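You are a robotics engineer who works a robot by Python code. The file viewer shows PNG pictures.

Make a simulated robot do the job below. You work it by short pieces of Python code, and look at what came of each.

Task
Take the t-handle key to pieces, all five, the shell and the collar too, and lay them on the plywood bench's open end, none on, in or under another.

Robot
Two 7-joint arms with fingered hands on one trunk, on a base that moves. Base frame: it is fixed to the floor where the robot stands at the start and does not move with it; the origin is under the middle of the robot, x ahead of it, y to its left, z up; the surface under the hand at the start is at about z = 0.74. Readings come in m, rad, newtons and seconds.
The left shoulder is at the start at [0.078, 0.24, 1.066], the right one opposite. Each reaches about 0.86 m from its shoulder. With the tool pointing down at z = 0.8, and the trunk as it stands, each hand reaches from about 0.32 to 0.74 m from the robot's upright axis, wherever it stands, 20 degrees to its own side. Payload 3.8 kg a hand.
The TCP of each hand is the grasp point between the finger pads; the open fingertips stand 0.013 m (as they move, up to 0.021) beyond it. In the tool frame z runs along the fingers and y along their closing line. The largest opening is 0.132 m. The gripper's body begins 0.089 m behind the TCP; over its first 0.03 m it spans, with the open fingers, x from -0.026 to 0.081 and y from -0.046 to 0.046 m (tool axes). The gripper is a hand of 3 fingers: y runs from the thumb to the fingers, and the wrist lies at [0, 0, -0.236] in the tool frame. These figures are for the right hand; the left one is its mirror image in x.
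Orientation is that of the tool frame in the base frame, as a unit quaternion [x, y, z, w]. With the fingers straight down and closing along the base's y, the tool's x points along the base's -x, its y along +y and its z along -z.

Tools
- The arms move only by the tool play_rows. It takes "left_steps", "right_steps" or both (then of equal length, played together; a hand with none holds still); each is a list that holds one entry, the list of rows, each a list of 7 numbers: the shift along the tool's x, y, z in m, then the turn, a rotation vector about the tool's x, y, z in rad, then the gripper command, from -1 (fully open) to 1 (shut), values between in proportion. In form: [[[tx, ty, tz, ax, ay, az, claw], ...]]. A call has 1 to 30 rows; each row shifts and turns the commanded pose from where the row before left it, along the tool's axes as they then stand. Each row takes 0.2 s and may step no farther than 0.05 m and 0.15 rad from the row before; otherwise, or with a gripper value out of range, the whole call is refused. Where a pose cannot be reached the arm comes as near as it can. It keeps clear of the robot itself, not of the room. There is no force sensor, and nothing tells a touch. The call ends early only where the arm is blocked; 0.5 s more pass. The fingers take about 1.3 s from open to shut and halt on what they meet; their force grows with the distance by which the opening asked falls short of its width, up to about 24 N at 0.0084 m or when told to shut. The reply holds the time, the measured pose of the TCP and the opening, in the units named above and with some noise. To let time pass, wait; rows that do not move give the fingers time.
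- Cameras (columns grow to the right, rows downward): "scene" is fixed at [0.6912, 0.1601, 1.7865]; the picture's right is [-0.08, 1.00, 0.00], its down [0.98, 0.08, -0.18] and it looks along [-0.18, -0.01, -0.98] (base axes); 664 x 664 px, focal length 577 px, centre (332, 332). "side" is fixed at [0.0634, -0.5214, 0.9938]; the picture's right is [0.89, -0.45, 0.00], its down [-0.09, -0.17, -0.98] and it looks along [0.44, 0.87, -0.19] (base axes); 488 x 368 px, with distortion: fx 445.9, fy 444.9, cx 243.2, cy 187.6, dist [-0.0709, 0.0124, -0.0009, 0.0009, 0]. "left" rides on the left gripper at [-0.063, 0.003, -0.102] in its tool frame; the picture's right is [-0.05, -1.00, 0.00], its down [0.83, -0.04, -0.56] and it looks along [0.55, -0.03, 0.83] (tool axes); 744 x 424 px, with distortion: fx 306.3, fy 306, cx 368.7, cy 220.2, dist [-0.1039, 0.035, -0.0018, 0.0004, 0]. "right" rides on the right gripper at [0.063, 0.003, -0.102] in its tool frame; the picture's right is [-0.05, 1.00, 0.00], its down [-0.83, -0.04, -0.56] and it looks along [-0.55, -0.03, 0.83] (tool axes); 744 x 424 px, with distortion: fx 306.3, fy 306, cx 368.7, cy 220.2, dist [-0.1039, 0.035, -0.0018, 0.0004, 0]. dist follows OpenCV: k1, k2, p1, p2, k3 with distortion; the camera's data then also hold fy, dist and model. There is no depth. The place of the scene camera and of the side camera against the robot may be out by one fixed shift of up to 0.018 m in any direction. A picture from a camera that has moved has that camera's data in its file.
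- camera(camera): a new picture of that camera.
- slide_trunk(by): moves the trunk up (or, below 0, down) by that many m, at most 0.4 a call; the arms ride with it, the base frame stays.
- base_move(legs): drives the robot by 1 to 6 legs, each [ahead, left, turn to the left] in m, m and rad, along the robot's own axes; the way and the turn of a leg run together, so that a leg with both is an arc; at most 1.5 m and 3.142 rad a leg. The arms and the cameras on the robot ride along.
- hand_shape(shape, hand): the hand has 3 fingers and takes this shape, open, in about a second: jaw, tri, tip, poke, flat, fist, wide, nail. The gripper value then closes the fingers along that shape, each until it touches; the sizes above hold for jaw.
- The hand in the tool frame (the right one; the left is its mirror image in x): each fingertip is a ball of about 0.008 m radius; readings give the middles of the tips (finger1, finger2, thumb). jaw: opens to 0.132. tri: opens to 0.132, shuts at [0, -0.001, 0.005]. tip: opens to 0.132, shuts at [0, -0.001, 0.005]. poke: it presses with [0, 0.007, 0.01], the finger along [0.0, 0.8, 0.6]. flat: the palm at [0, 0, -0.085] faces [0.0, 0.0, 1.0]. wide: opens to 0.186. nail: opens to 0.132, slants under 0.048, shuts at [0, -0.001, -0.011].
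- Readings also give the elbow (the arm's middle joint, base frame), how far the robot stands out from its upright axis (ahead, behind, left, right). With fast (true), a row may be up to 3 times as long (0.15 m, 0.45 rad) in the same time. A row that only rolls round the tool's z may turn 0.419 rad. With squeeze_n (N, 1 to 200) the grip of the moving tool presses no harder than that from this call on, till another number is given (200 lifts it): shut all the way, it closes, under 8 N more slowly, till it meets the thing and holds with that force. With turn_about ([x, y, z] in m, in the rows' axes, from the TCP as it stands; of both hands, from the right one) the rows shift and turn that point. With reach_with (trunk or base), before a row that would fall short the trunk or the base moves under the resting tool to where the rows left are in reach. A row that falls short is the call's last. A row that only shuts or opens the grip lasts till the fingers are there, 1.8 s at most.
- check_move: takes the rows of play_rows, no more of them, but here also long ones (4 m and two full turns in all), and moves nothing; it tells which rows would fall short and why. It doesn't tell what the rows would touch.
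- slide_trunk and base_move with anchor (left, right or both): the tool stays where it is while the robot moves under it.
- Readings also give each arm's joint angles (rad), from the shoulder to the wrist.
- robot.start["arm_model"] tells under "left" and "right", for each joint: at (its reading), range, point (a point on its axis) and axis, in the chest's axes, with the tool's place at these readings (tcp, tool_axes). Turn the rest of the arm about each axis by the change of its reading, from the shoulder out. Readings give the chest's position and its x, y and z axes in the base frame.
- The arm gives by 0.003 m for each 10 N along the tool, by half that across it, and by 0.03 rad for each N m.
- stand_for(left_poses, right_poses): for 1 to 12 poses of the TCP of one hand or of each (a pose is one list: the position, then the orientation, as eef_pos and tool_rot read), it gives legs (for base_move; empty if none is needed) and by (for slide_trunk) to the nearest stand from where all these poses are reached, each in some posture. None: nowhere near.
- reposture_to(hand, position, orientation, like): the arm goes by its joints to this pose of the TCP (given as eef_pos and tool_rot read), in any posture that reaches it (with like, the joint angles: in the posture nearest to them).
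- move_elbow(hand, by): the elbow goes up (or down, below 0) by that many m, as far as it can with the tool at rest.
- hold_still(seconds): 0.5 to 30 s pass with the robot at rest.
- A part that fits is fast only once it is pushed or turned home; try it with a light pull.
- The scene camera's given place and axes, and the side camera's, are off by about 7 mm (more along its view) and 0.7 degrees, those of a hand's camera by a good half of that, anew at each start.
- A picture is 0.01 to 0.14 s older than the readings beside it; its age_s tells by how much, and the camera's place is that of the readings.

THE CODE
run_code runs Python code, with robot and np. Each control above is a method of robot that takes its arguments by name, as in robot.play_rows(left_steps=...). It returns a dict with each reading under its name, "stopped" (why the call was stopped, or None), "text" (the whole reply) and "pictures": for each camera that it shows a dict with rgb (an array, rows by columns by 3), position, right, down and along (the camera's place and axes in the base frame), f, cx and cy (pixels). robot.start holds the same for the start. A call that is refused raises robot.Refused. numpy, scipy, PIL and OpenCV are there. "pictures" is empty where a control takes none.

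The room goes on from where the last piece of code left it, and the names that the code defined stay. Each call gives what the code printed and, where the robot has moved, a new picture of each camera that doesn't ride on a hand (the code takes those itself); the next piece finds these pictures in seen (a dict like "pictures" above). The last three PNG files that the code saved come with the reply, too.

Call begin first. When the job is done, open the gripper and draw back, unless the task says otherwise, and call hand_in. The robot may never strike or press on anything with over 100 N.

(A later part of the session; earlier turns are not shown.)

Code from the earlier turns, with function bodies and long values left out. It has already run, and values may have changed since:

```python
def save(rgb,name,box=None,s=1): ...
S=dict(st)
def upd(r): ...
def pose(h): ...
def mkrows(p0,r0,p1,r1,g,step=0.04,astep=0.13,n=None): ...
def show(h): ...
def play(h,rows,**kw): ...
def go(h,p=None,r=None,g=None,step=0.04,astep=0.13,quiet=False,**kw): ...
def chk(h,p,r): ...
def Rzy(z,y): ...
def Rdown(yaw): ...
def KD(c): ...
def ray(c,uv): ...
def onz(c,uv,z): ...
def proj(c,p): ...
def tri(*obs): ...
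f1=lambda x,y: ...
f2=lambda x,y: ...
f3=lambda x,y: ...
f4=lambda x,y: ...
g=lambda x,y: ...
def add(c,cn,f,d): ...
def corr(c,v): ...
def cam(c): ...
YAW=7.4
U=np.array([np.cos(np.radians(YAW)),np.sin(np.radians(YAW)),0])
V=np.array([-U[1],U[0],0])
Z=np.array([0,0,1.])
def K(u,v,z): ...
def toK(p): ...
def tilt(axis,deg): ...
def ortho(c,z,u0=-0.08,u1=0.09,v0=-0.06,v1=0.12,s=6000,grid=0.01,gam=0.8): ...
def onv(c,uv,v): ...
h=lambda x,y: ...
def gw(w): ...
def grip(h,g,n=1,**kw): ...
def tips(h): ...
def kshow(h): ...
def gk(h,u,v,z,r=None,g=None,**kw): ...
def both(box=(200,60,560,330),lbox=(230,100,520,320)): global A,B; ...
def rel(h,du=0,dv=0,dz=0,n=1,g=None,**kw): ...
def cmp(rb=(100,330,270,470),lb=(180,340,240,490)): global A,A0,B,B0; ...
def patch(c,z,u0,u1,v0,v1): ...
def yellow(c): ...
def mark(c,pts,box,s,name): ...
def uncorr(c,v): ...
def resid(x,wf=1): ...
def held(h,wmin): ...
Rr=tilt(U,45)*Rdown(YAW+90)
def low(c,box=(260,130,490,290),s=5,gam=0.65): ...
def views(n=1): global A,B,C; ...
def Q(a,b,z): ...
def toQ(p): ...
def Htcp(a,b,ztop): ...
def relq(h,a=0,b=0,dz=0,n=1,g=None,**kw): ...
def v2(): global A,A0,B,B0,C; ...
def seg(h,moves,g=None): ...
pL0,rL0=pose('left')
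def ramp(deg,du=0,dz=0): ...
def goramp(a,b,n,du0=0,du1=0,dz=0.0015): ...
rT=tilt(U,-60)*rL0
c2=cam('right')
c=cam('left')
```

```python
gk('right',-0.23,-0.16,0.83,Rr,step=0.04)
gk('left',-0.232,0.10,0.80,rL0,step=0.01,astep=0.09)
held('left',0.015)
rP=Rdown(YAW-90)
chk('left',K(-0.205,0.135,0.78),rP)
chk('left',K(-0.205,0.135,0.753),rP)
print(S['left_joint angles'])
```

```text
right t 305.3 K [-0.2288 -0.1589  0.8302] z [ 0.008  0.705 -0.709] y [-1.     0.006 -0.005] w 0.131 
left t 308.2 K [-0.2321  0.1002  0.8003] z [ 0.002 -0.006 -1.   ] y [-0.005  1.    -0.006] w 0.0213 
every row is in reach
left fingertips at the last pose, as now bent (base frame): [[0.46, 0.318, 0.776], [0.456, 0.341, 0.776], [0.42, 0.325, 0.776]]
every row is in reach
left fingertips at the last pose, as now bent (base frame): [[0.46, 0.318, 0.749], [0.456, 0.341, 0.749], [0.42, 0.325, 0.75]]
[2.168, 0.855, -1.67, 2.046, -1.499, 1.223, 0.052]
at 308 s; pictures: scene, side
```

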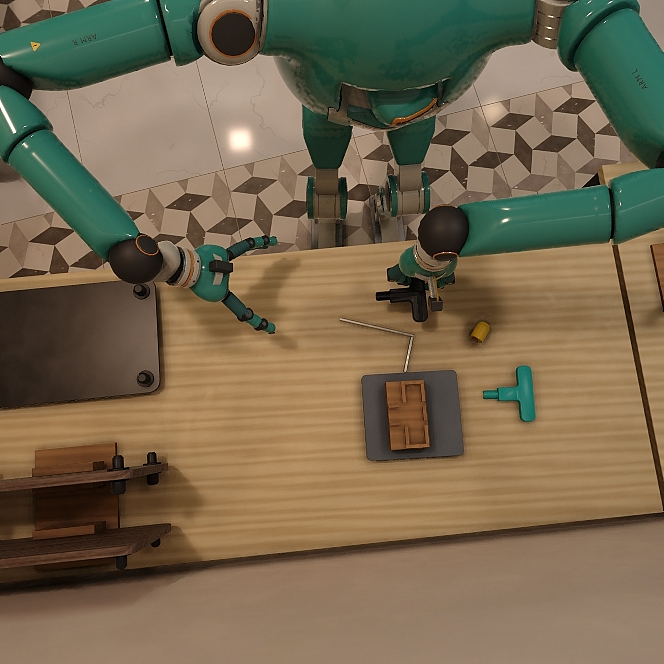

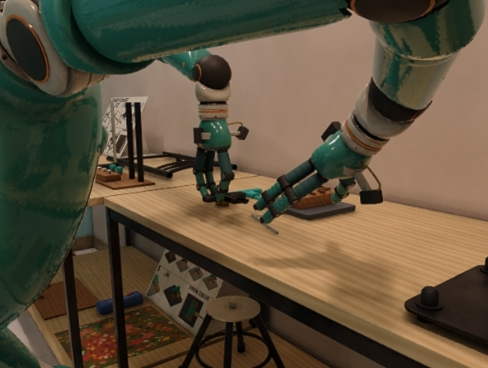

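```python
gk('left',-0.225,0.125,0.785,rL0,step=0.02)
gk('left',-0.212,0.158,0.772,rP,step=0.01,astep=0.14)
held('left',0.015)
c=cam('left');save((255*(c['rgb']/255.)**0.6),'l1.png',None,1.6)
c2=cam('right');save(low(c2,(300,150,490,270),6,0.6),'r.png')
```

```text
left t 309.1 K [-0.2256  0.1247  0.7865] z [-0.    -0.006 -1.   ] y [-0.005  1.    -0.006] w 0.0213 
left t 312.0 K [-0.2097  0.159   0.7708] z [ 0.002  0.004 -1.   ] y [1.    0.002 0.002] w 0.0213
at 312 s; pictures: scene, side, l1.png, r.png
```

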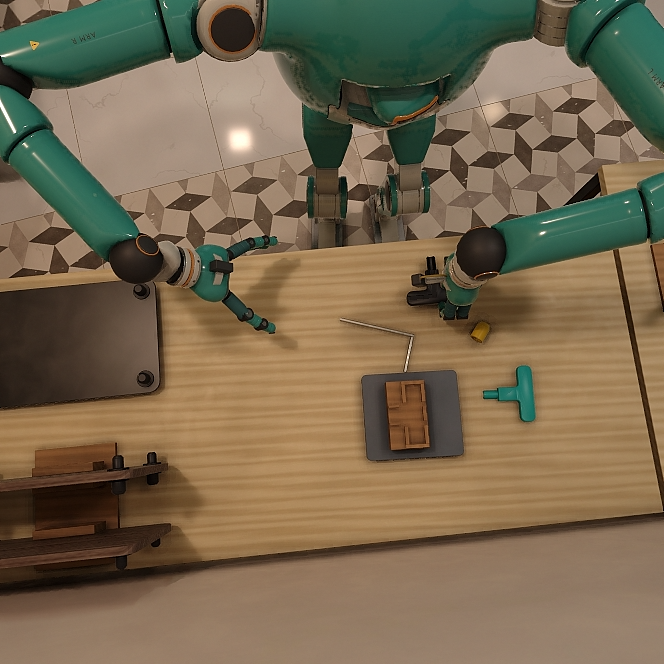

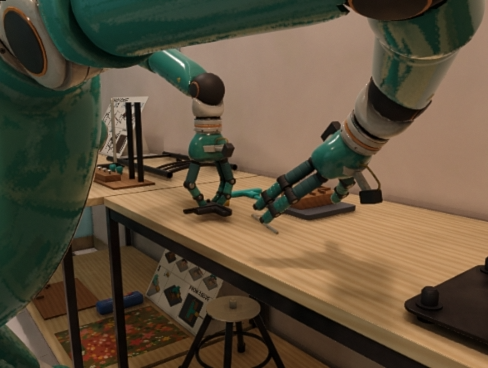

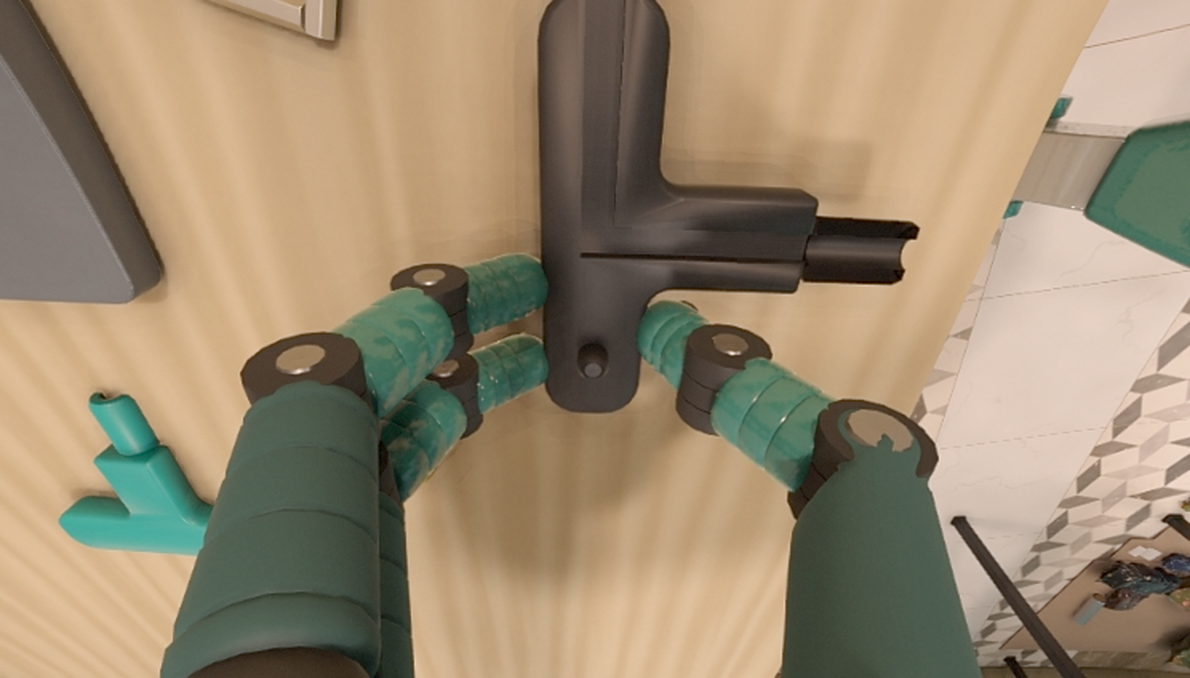

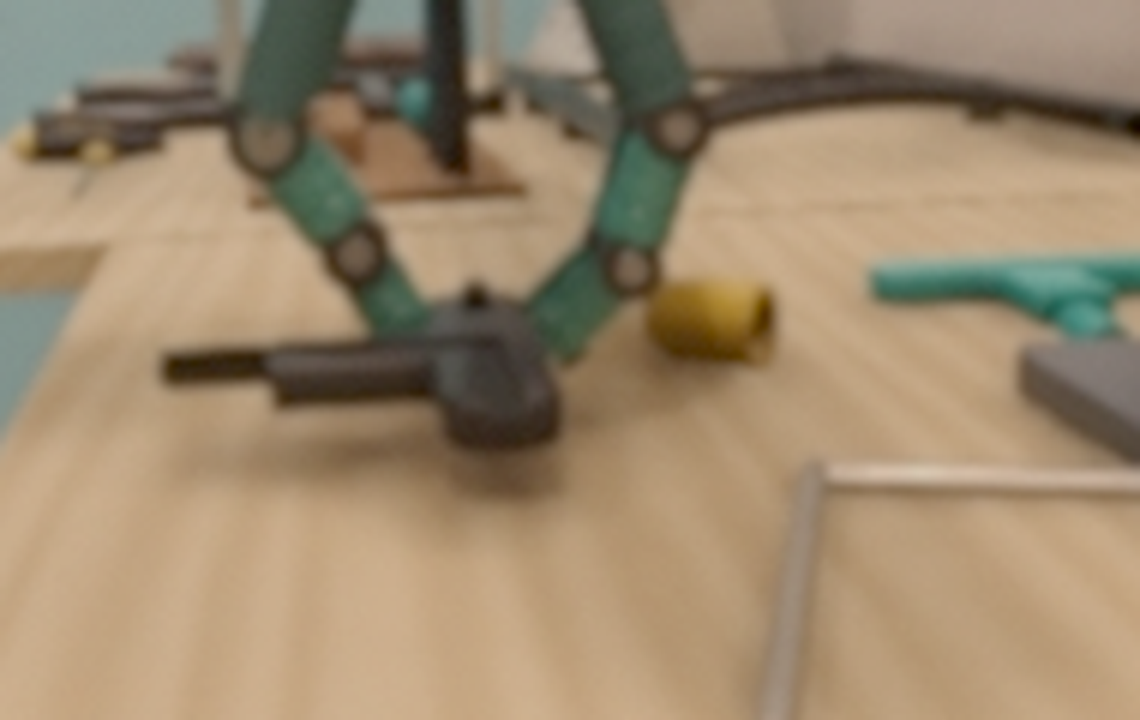

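```python
gk('left',-0.212,0.158,0.7535,rP,step=0.004)
grip('left',gw(0.036))
rel('left',dz=0.04,n=4)
gk('left',-0.15,0.085,0.775,rP,step=0.03)
c=cam('left');save((255*(c['rgb']/255.)**0.8),'l1.png',None,1.6)
save(ortho(c,0.748,-0.17,-0.11,0.05,0.11,s=15000,grid=0,gam=0.9),'o.png')
```

```text
left t 313.1 K [-0.2136  0.1576  0.7542] z [ 0.002  0.004 -1.   ] y [1.    0.005 0.002] w 0.0213 
left w 0.0347 tips [[-0.0126, 0.0248, 0.0048], [0.0117, 0.0248, 0.0054], [0.0003, -0.024, 0.0031]]
left t 315.9 K [-0.2146  0.1576  0.7935] z [ 0.002  0.004 -1.   ] y [1.    0.005 0.002] w 0.036 
left t 317.0 K [-0.1502  0.0842  0.7746] z [-0.003  0.    -1.   ] y [ 1.    -0.    -0.003] w 0.036
at 317 s; pictures: scene, side, l1.png, o.png
```

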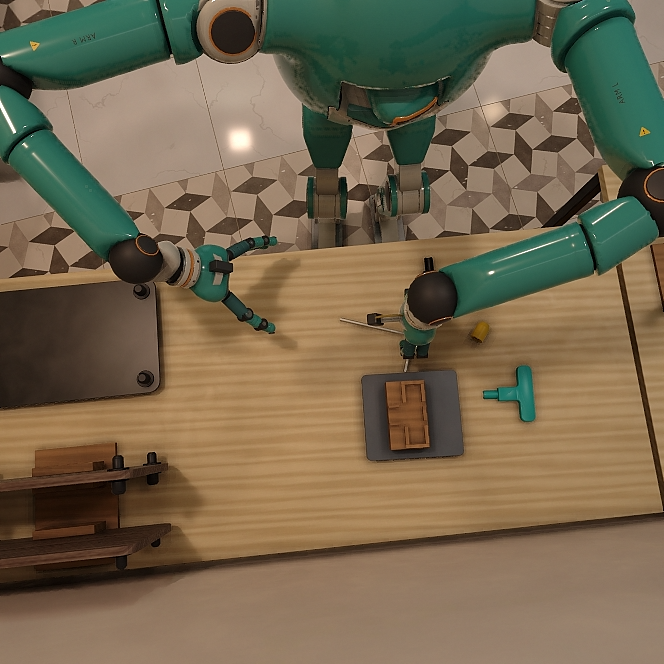

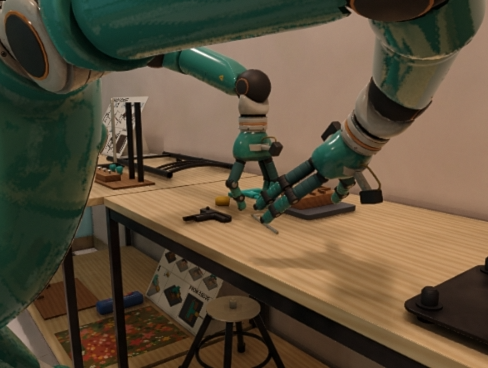

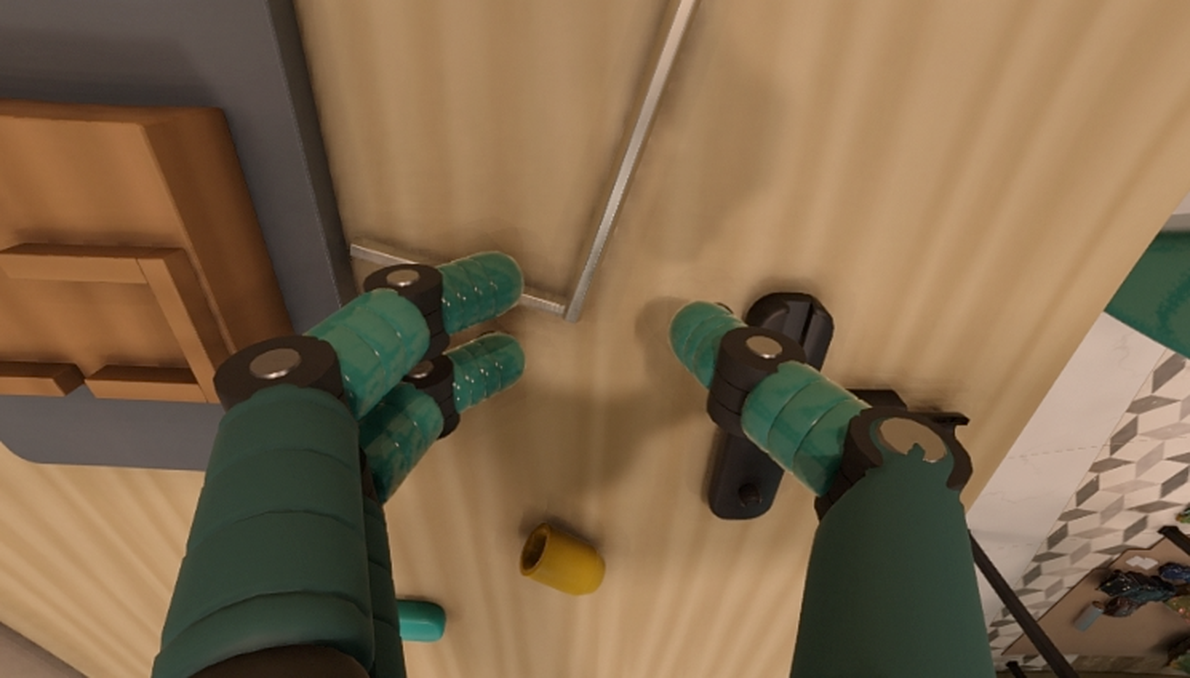

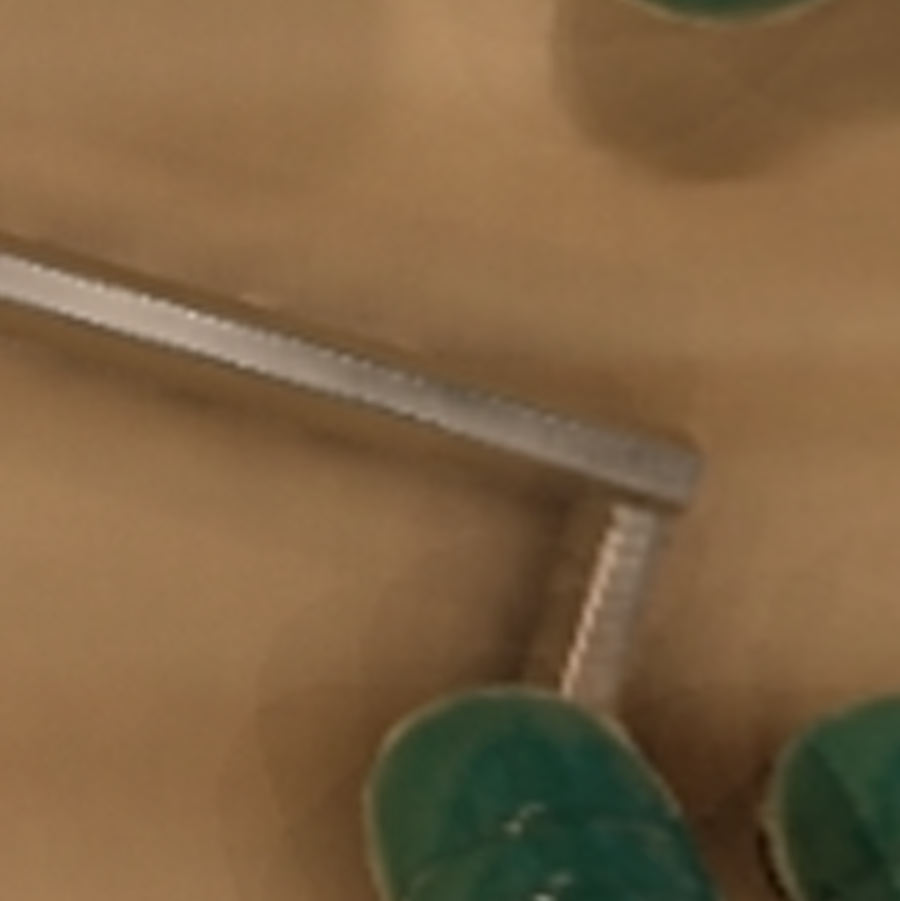

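```python
gk('left',-0.15,0.085,0.81,rP,step=0.03)
grip('left',-1)
# look into the collar's mouth: the mouth faces about (+u 0.8, -v 0.6)
rC=Rdown(YAW-35)
gk('left',-0.15,0.215,0.80,rC,step=0.03)
c=cam('left');save((255*(c['rgb']/255.)**0.8),'l1.png',None,1.6)
save(ortho(c,0.755,-0.18,-0.10,0.17,0.25,s=11000,grid=0.01,gam=0.7),'o.png')
```

```text
left t 317.9 K [-0.1489  0.0852  0.8113] z [-0.002 -0.004 -1.   ] y [ 1.    -0.    -0.002] w 0.036 
left w 0.1318 tips [[-0.0117, 0.0742, 0.0056], [0.0118, 0.074, 0.0053], [0.0, -0.0752, 0.0042]]
left t 321.2 K [-0.151   0.2147  0.7988] z [ 0.004  0.    -1.   ] y [0.576 0.817 0.003] w 0.1314
at 321 s; pictures: scene, side, l1.png, o.png
```

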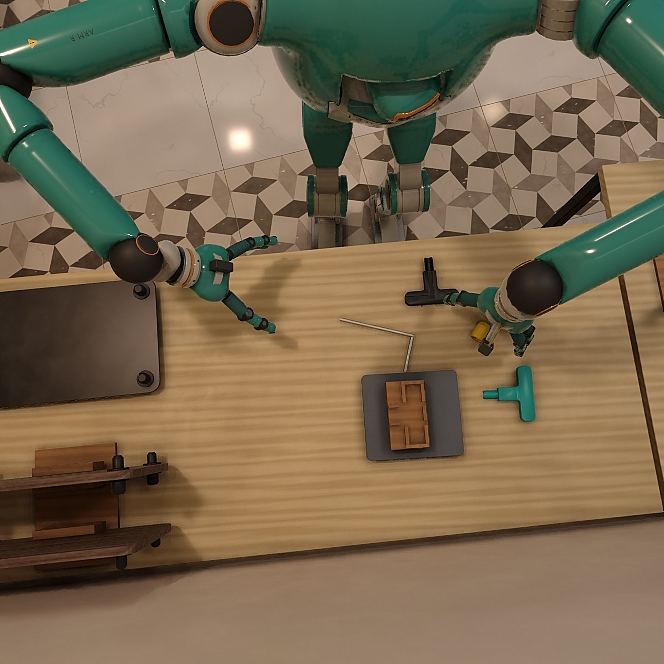

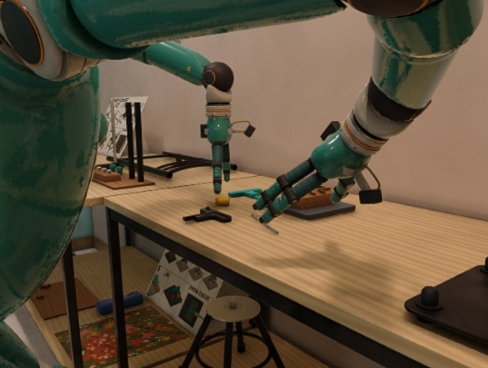

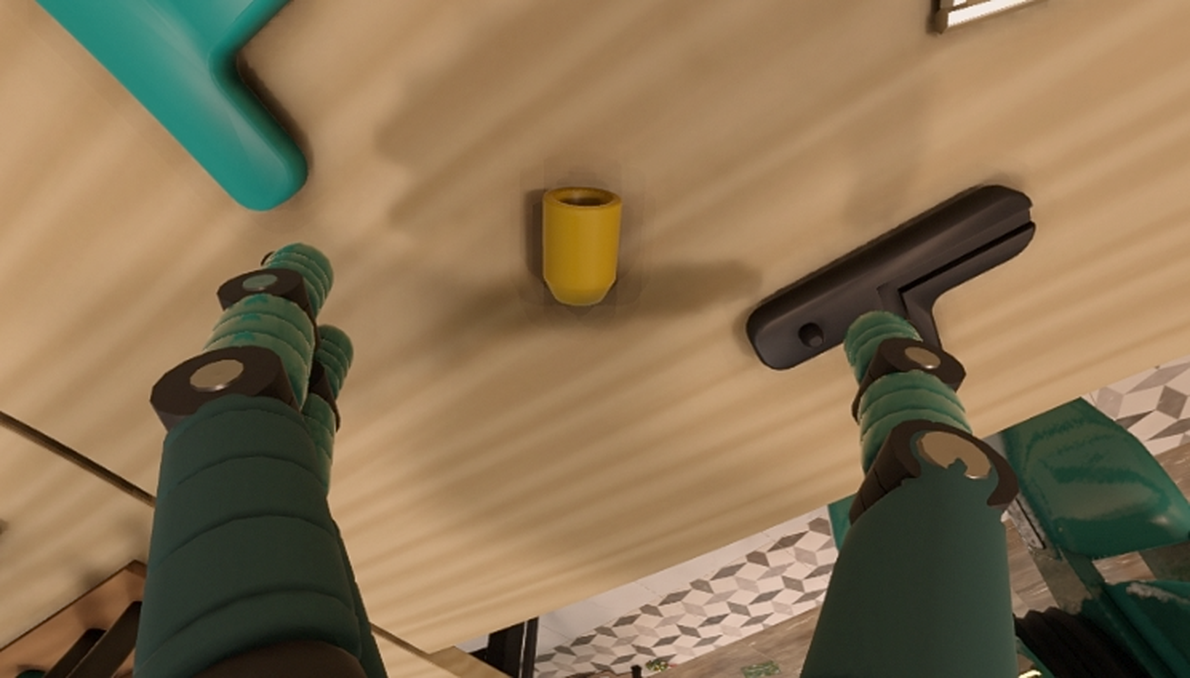

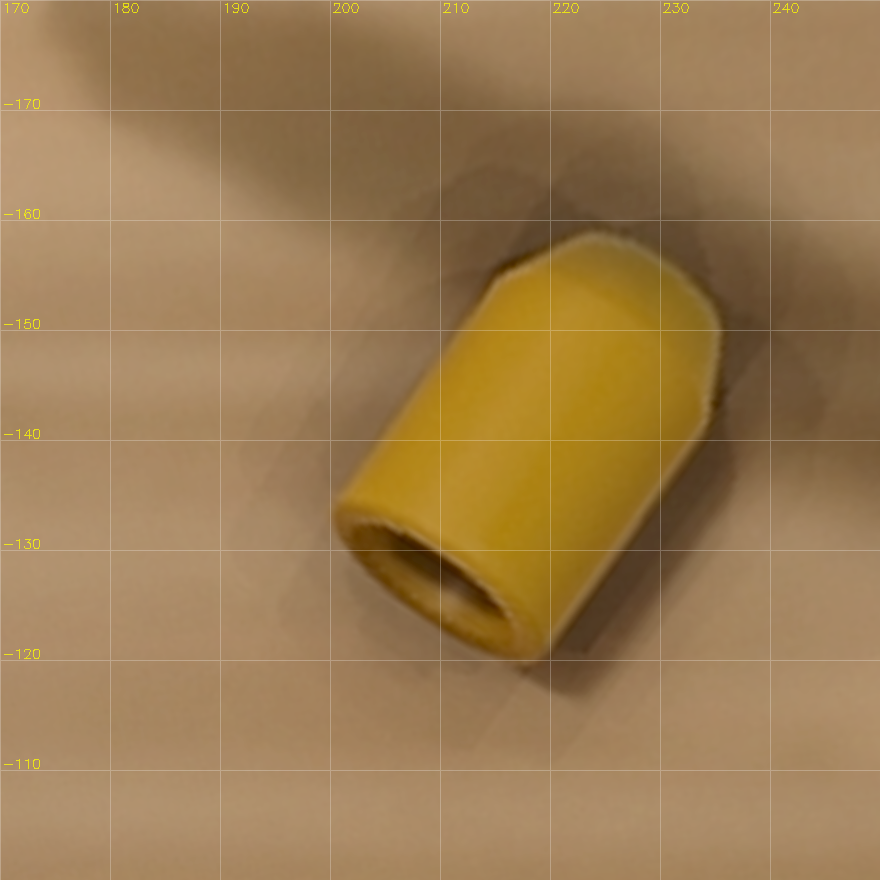

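```python
grip('left',gw(0.06))
ax=rC.apply([0,1,0])
for sgn in (1,-1):
    r=tilt(ax,45*sgn)*rC; print(sgn,(np.array([U,V,Z])@r.as_matrix())[:,2])
rC2=tilt(ax,45)*rC
chk('left',K(-0.14,0.214,0.785),rC2)
```

```text
left w 0.0591 tips [[-0.012, 0.0369, 0.005], [0.012, 0.0367, 0.0046], [0.0002, -0.0383, 0.0044]]
1 [-0.5792  0.4056 -0.7071]
-1 [ 0.5792 -0.4056 -0.7071]
every row is in reach
left fingertips at the last pose, as now bent (base frame): [[0.515, 0.445, 0.773], [0.5, 0.453, 0.79], [0.473, 0.382, 0.783]]
at 323 s; pictures: scene, side
```

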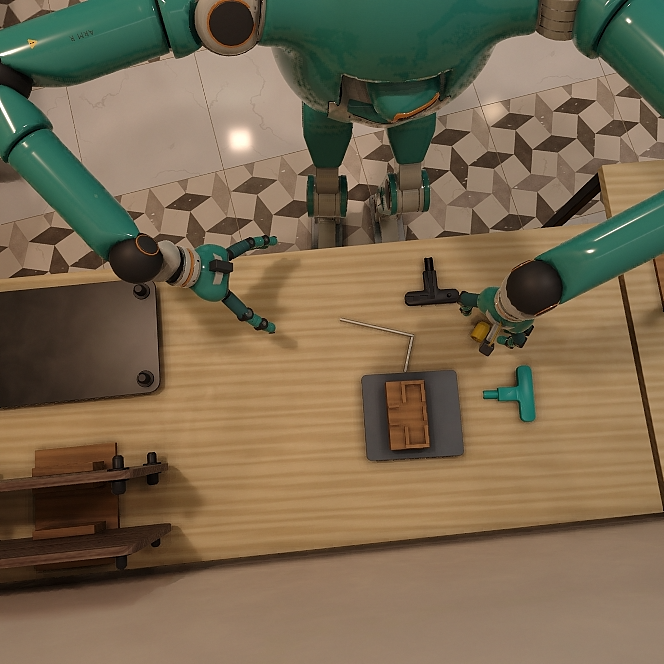

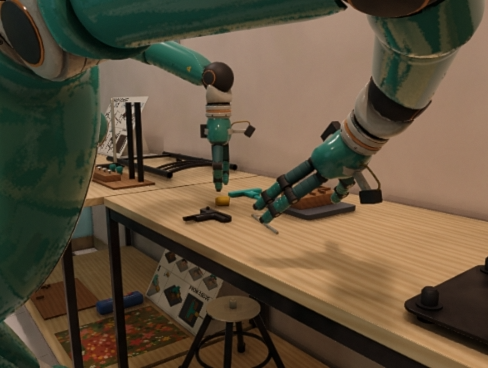

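```python
gk('left',-0.14,0.214,0.80,rC2,step=0.02)
gk('left',-0.14,0.214,0.785,rC2,step=0.01)
c=cam('left');save(low(c,(0,0,744,424),1.6,0.7),'l1.png')
save(low(c,(310,230,440,340),8,0.5),'l2.png')
```

```text
left t 325.3 K [-0.1388  0.2157  0.8018] z [-0.579  0.404 -0.708] y [ 0.575  0.818 -0.003] w 0.0595 
left t 326.3 K [-0.1405  0.2123  0.7843] z [-0.578  0.405 -0.708] y [ 0.574  0.819 -0.001] w 0.0595
at 326 s; pictures: scene, side, l1.png, l2.png
```

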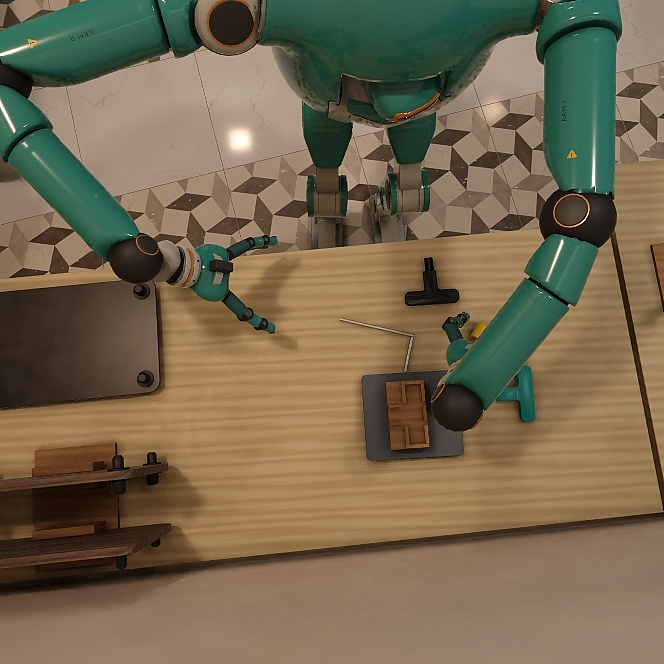

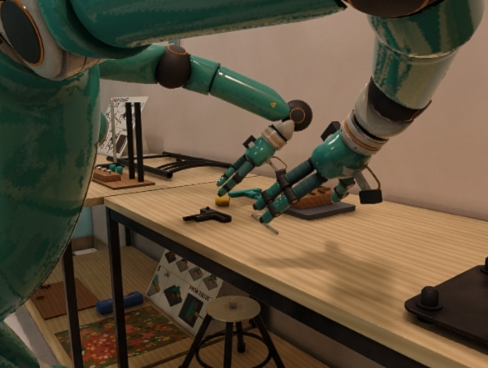

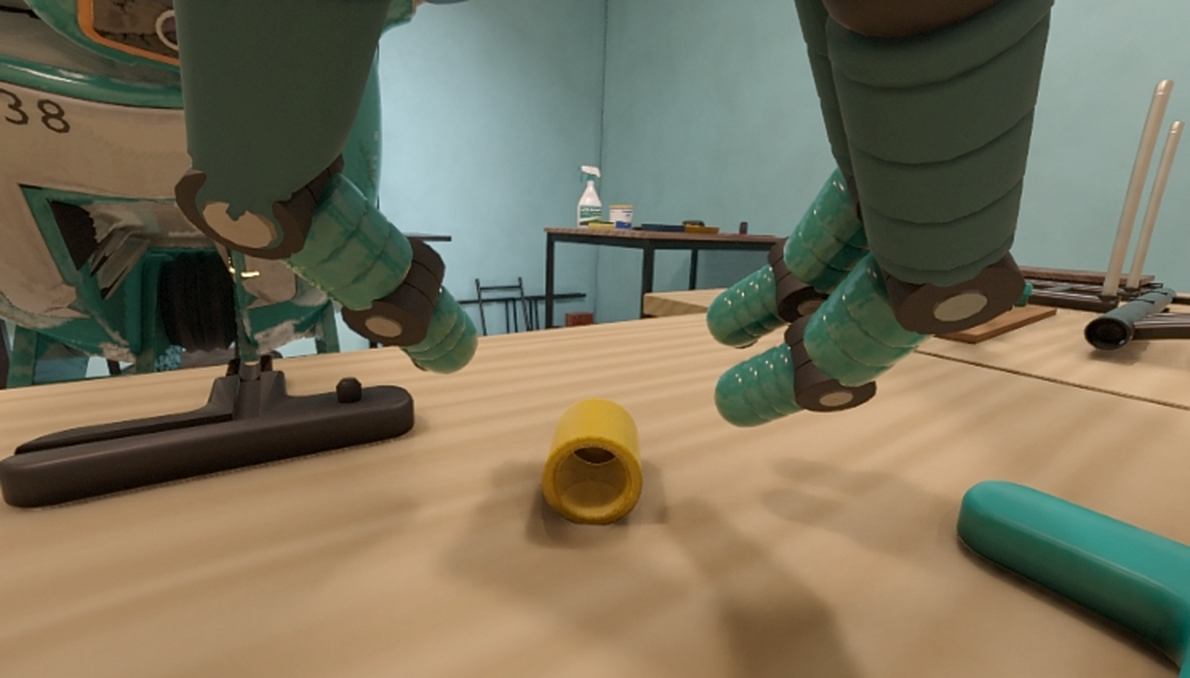

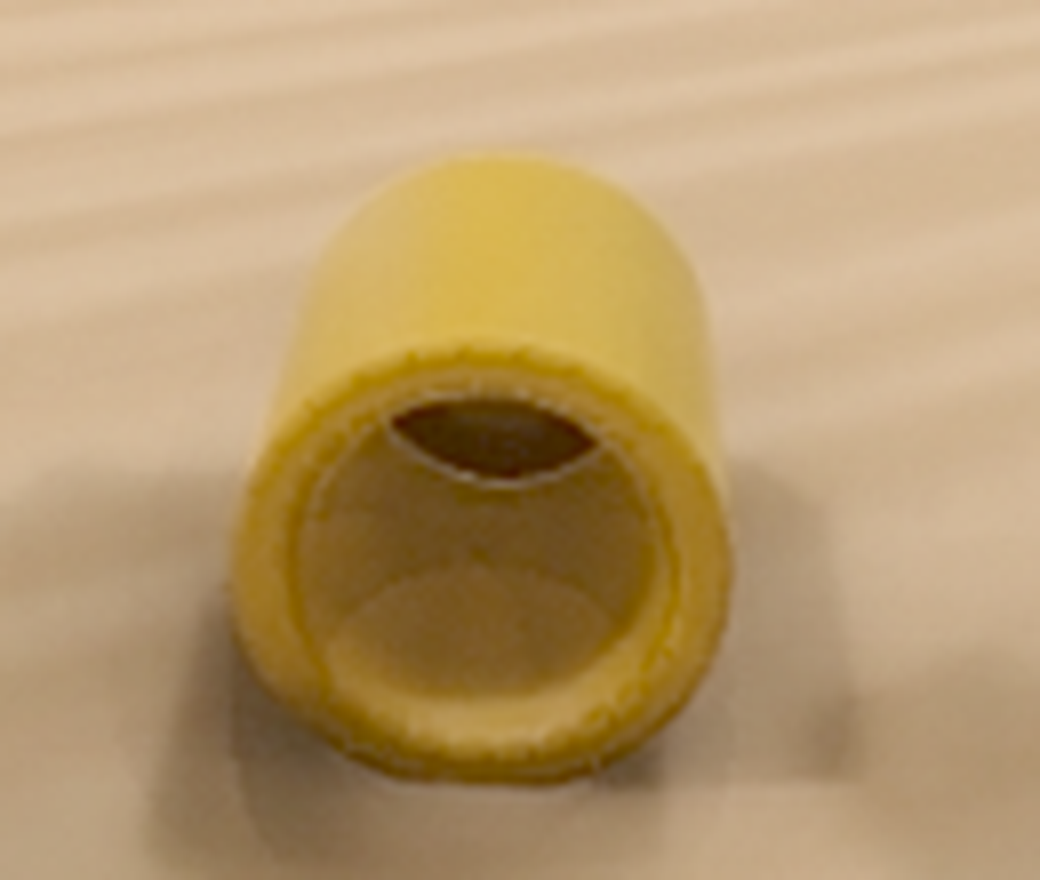

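```python
save(low(c,(130,215,280,300),8,0.45),'l2.png')
```

```text
at 326 s; pictures: l2.png
```

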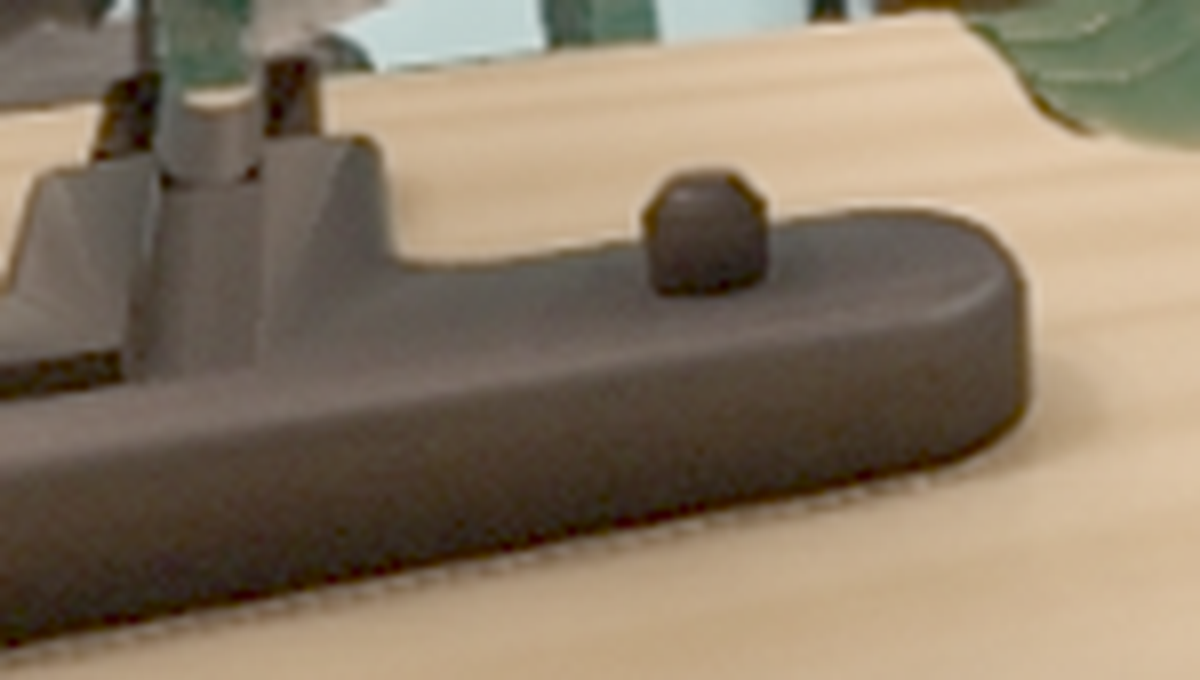

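```python
gk('left',-0.12,0.24,0.82,rC2,step=0.02)
gk('left',-0.045,0.29,0.80,rL0,step=0.03)
c=cam('left');save((255*(c['rgb']/255.)**0.8),'l1.png',None,1.6)
save(ortho(c,0.755,-0.10,0.04,0.19,0.34,s=7000,grid=0.01,gam=0.8),'o.png')
```

```text
left t 327.4 K [-0.1196  0.2408  0.8187] z [-0.582  0.4   -0.707] y [ 0.568  0.823 -0.002] w 0.0595 
left t 329.5 K [-0.0456  0.2908  0.7995] z [-0.002  0.    -1.   ] y [-0.007  1.     0.   ] w 0.0595
at 330 s; pictures: scene, side, l1.png, o.png
```

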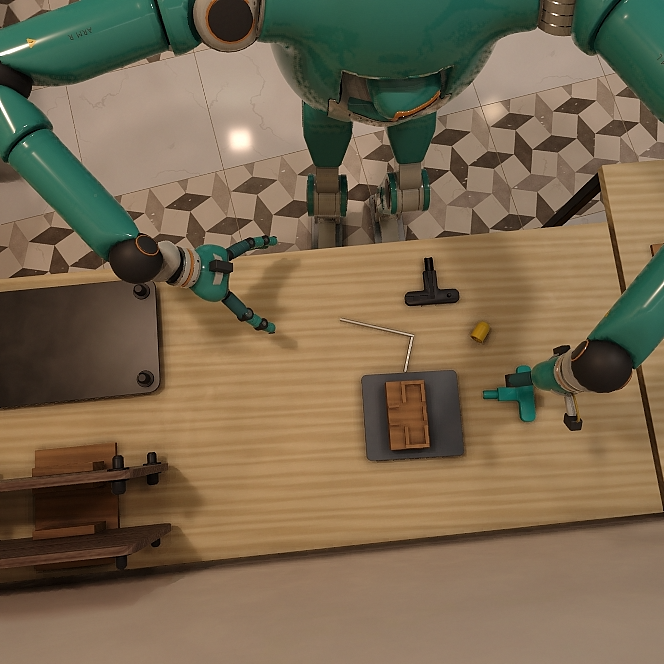

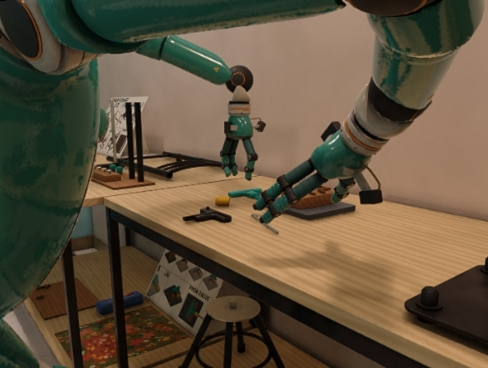

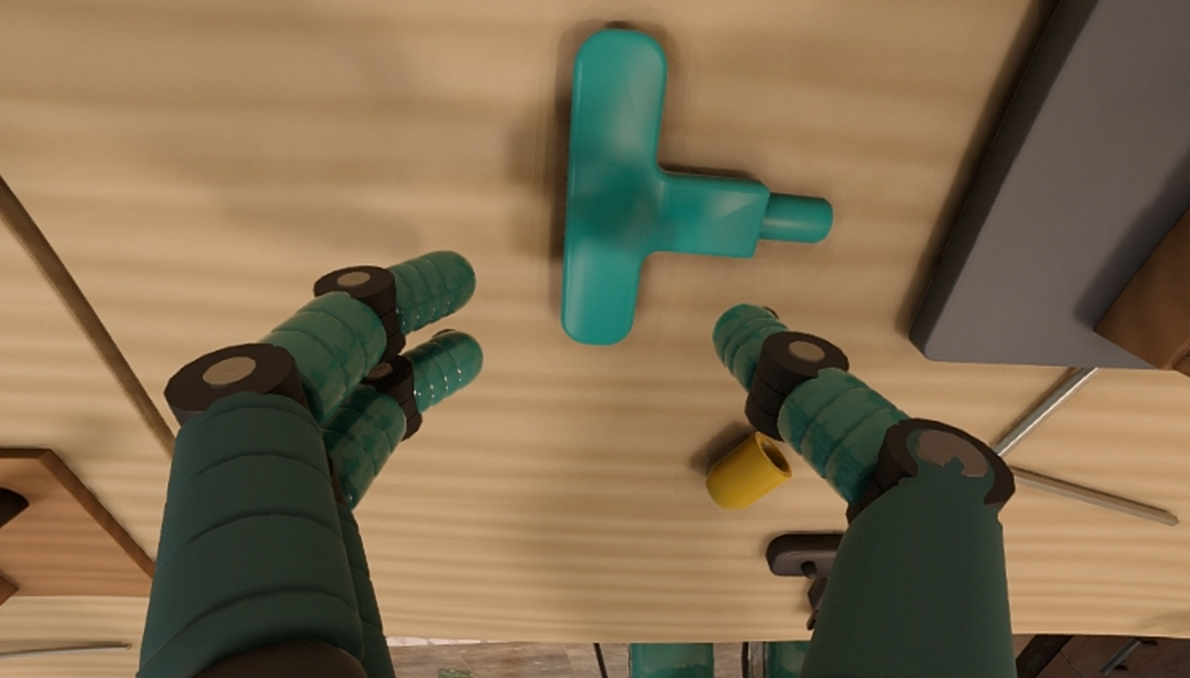

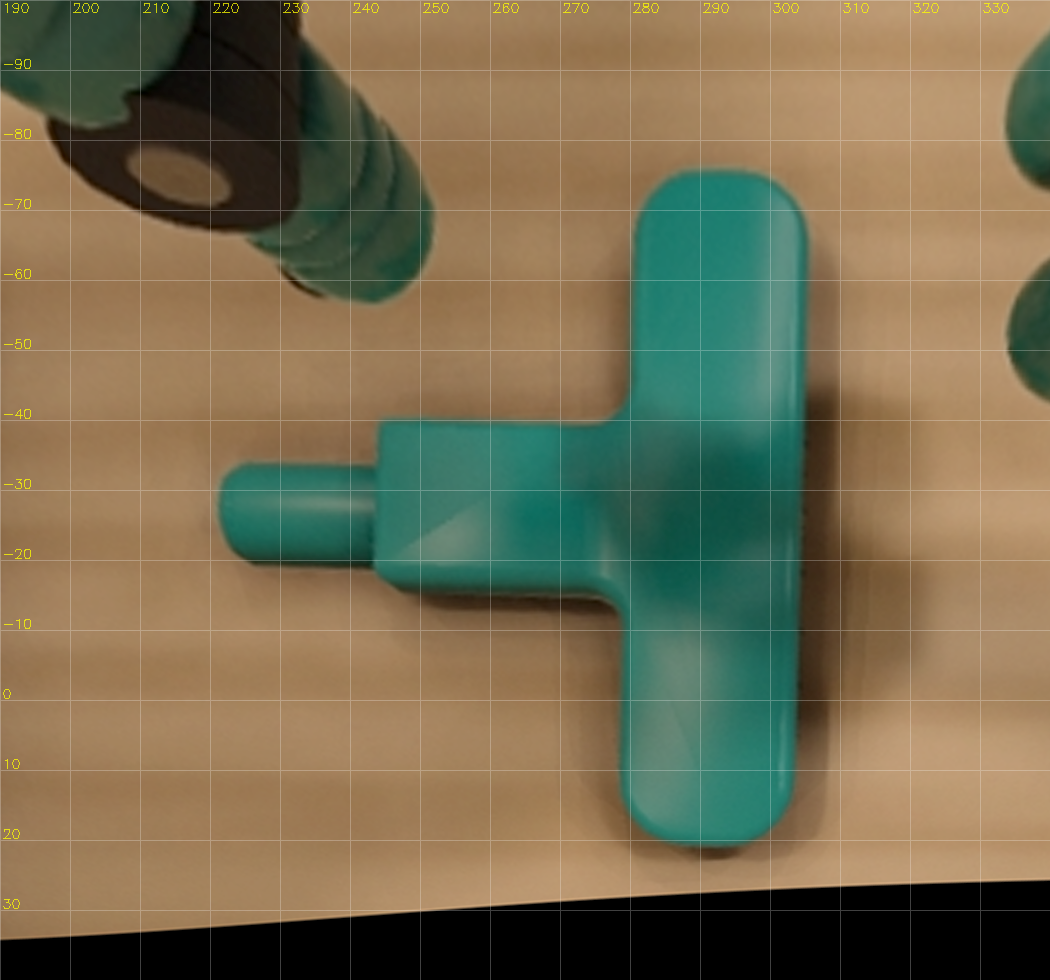

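```python
grip('left',gw(0.04))
rS=Rdown(YAW-1.2)
gk('left',-0.054,0.2885,0.77,rS,step=0.015)
gk('left',-0.054,0.2885,0.7535,rS,step=0.006)
grip('left',1,squeeze_n=10)
rel('left',dz=0.016,n=3)
c=cam('left');save((255*(c['rgb']/255.)**0.8),'l1.png',None,1.6)
```

```text
left w 0.0412 tips [[-0.012, 0.0265, 0.0049], [0.0118, 0.0277, 0.0047], [0.0004, -0.028, 0.0036]]
left t 331.9 K [-0.0533  0.2883  0.7698] z [ 0.     0.002 -1.   ] y [0.023 1.    0.002] w 0.0412 
left t 332.9 K [-0.055   0.2875  0.7561] z [ 0.     0.002 -1.   ] y [0.023 1.    0.002] w 0.0412 
left w 0.0201 tips [[-0.012, 0.0179, 0.0058], [0.0126, 0.0174, 0.0057], [-0.0003, -0.0203, 0.0039]]
left t 335.3 K [-0.0547  0.2885  0.7713] z [ 0.002 -0.    -1.   ] y [ 0.021  1.    -0.   ] w 0.0198
at 335 s; pictures: scene, side, l1.png
```

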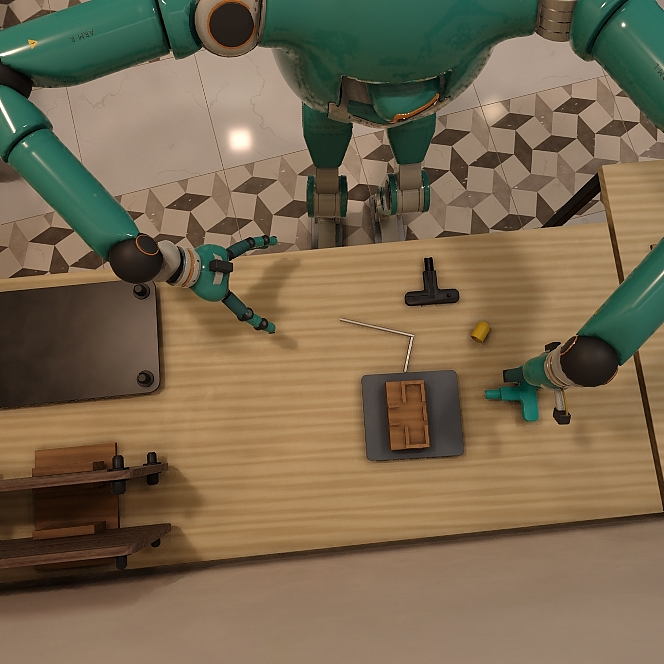

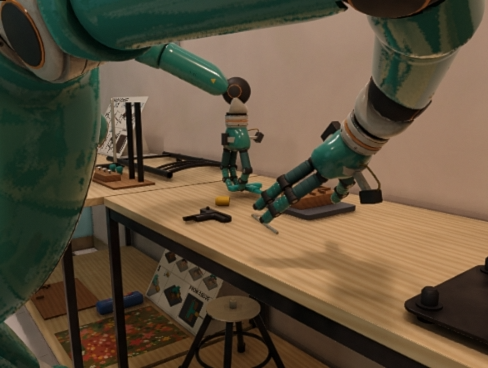

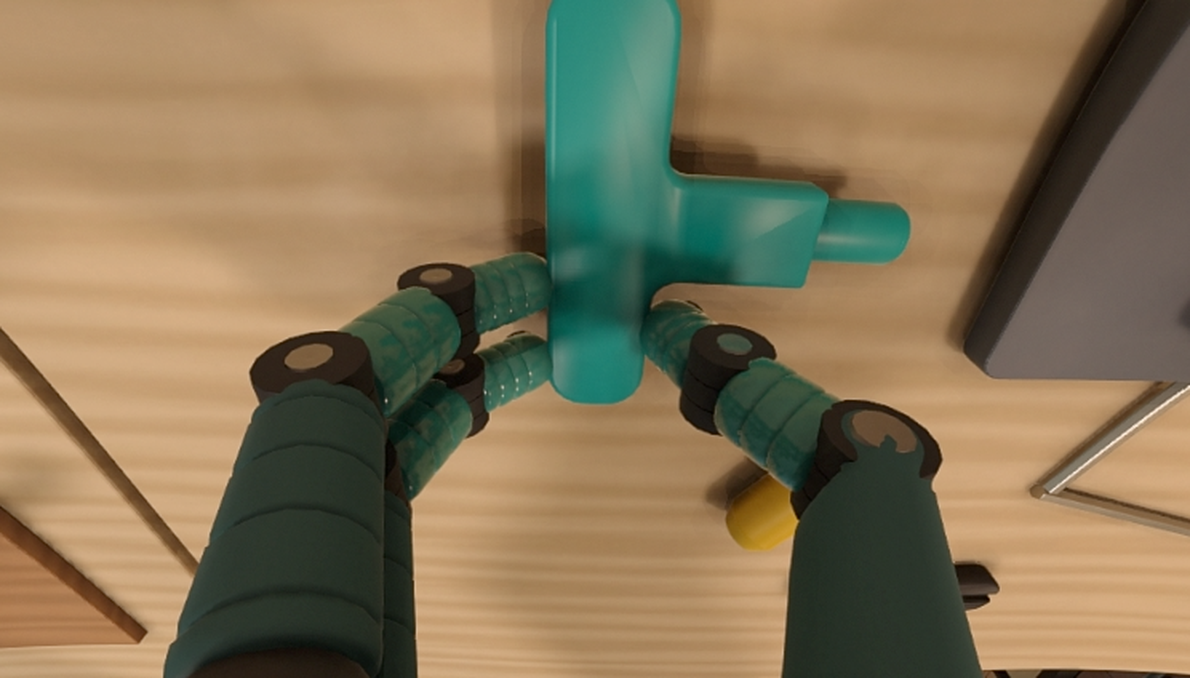

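```python
rel('left',dz=-0.0155,n=4)
grip('left',gw(0.032))
rel('left',dz=-0.003,n=1)
print(np.mean([toK(np.array(upd(robot.hold_still(seconds=0.5))['left_eef_pos'])) for i in range(2)],0))
grip('left',1,squeeze_n=10)
rel('left',dz=0.016,n=3)
c=cam('left');save((255*(c['rgb']/255.)**0.8),'l1.png',None,1.6)
```

```text
left t 336.4 K [-0.0538  0.2873  0.7543] z [ 0.     0.002 -1.   ] y [0.021 1.    0.002] w 0.0198 
left w 0.0301 tips [[-0.0125, 0.0243, 0.0055], [0.0123, 0.024, 0.0067], [0.0007, -0.0249, 0.005]]
left t 338.0 K [-0.0542  0.2879  0.753 ] z [ 0.002  0.002 -1.   ] y [0.021 1.    0.002] w 0.0313 
[-0.0541  0.2881  0.7528]
left w 0.0204 tips [[-0.0128, 0.02, 0.0059], [0.0114, 0.0205, 0.0056], [0.0004, -0.021, 0.005]]
left t 340.7 K [-0.0549  0.288   0.7676] z [ 0.  0. -1.] y [0.023 1.    0.   ] w 0.0211
at 341 s; pictures: scene, side, l1.png
```

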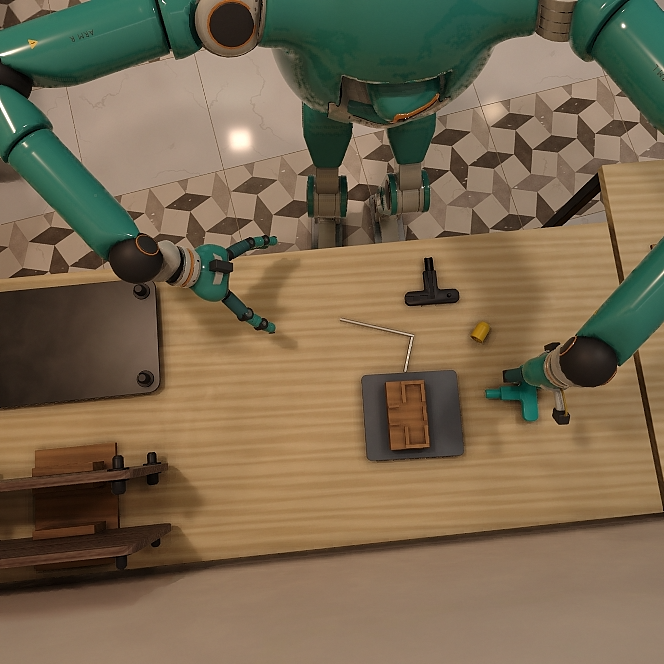

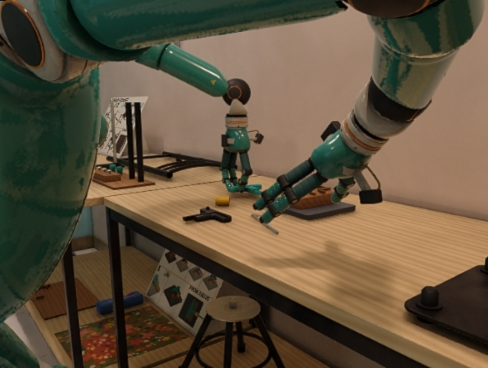

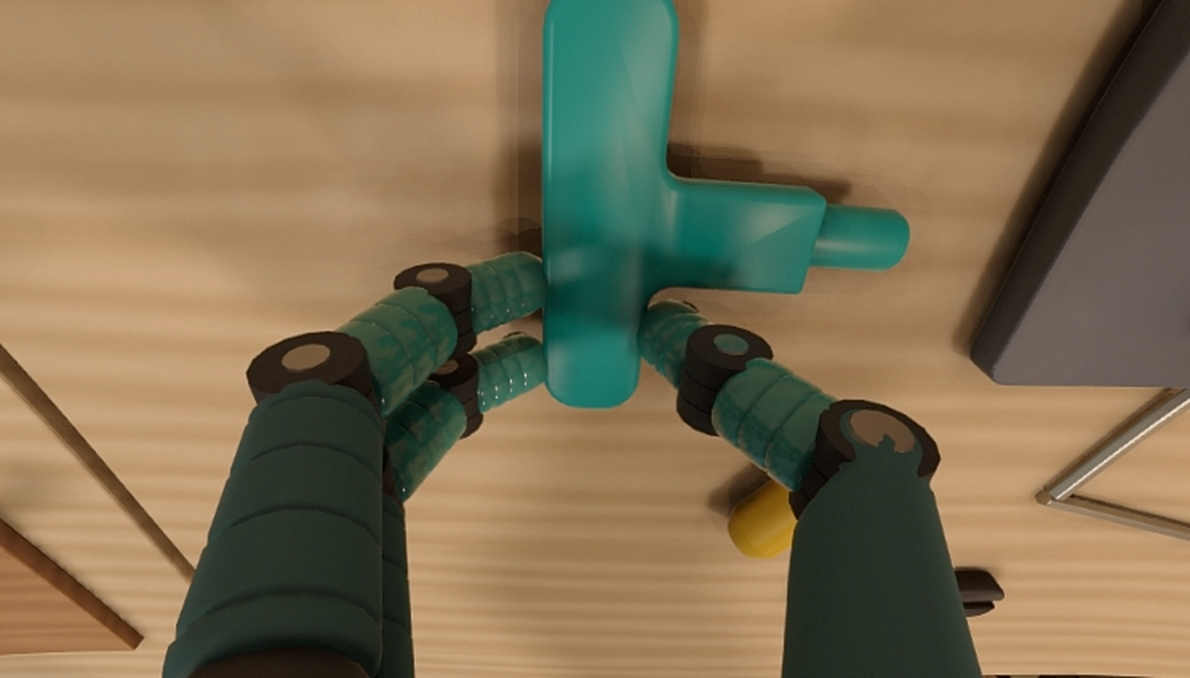

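```python
chk('right',K(-0.15,0.19,0.80),Rr)
gk('left',-0.10,0.30,0.79,rL0,step=0.015)
gk('left',-0.17,0.30,0.80,rL0,step=0.015)
held('left',0.015)
gk('left',-0.17,0.30,0.818,rT,step=0.01,astep=0.1)
held('left',0.015)
gk('right',-0.17,0.10,0.82,Rr,step=0.04)
gk('right',-0.15,0.19,0.80,Rr,step=0.03)
c2=cam('right');save(low(c2,(250,60,490,290),4.5,0.5),'r.png')
```

```text
every row is in reach
right fingertips at the last pose, as now bent (base frame): [[0.415, 0.374, 0.788], [0.412, 0.391, 0.805], [0.561, 0.4, 0.797]]
left t 342.0 K [-0.0995  0.3005  0.7908] z [-0.006 -0.002 -1.   ] y [-0.013  1.    -0.002] w 0.0211 
left t 343.3 K [-0.1696  0.3005  0.7988] z [ 0.012 -0.005 -1.   ] y [-0.003  1.    -0.005] w 0.0211 
left t 346.1 K [-0.1696  0.3001  0.8184] z [-0.002 -0.868 -0.496] y [-0.011  0.496 -0.868] w 0.0212 
right t 348.1 K [-0.1699  0.1     0.8206] z [ 0.003  0.706 -0.709] y [-1.     0.003 -0.002] w 0.131 
right t 349.4 K [-0.1496  0.1907  0.8003] z [-0.     0.706 -0.708] y [-1.  0.  0.] w 0.131
at 349 s; pictures: scene, side, r.png
```

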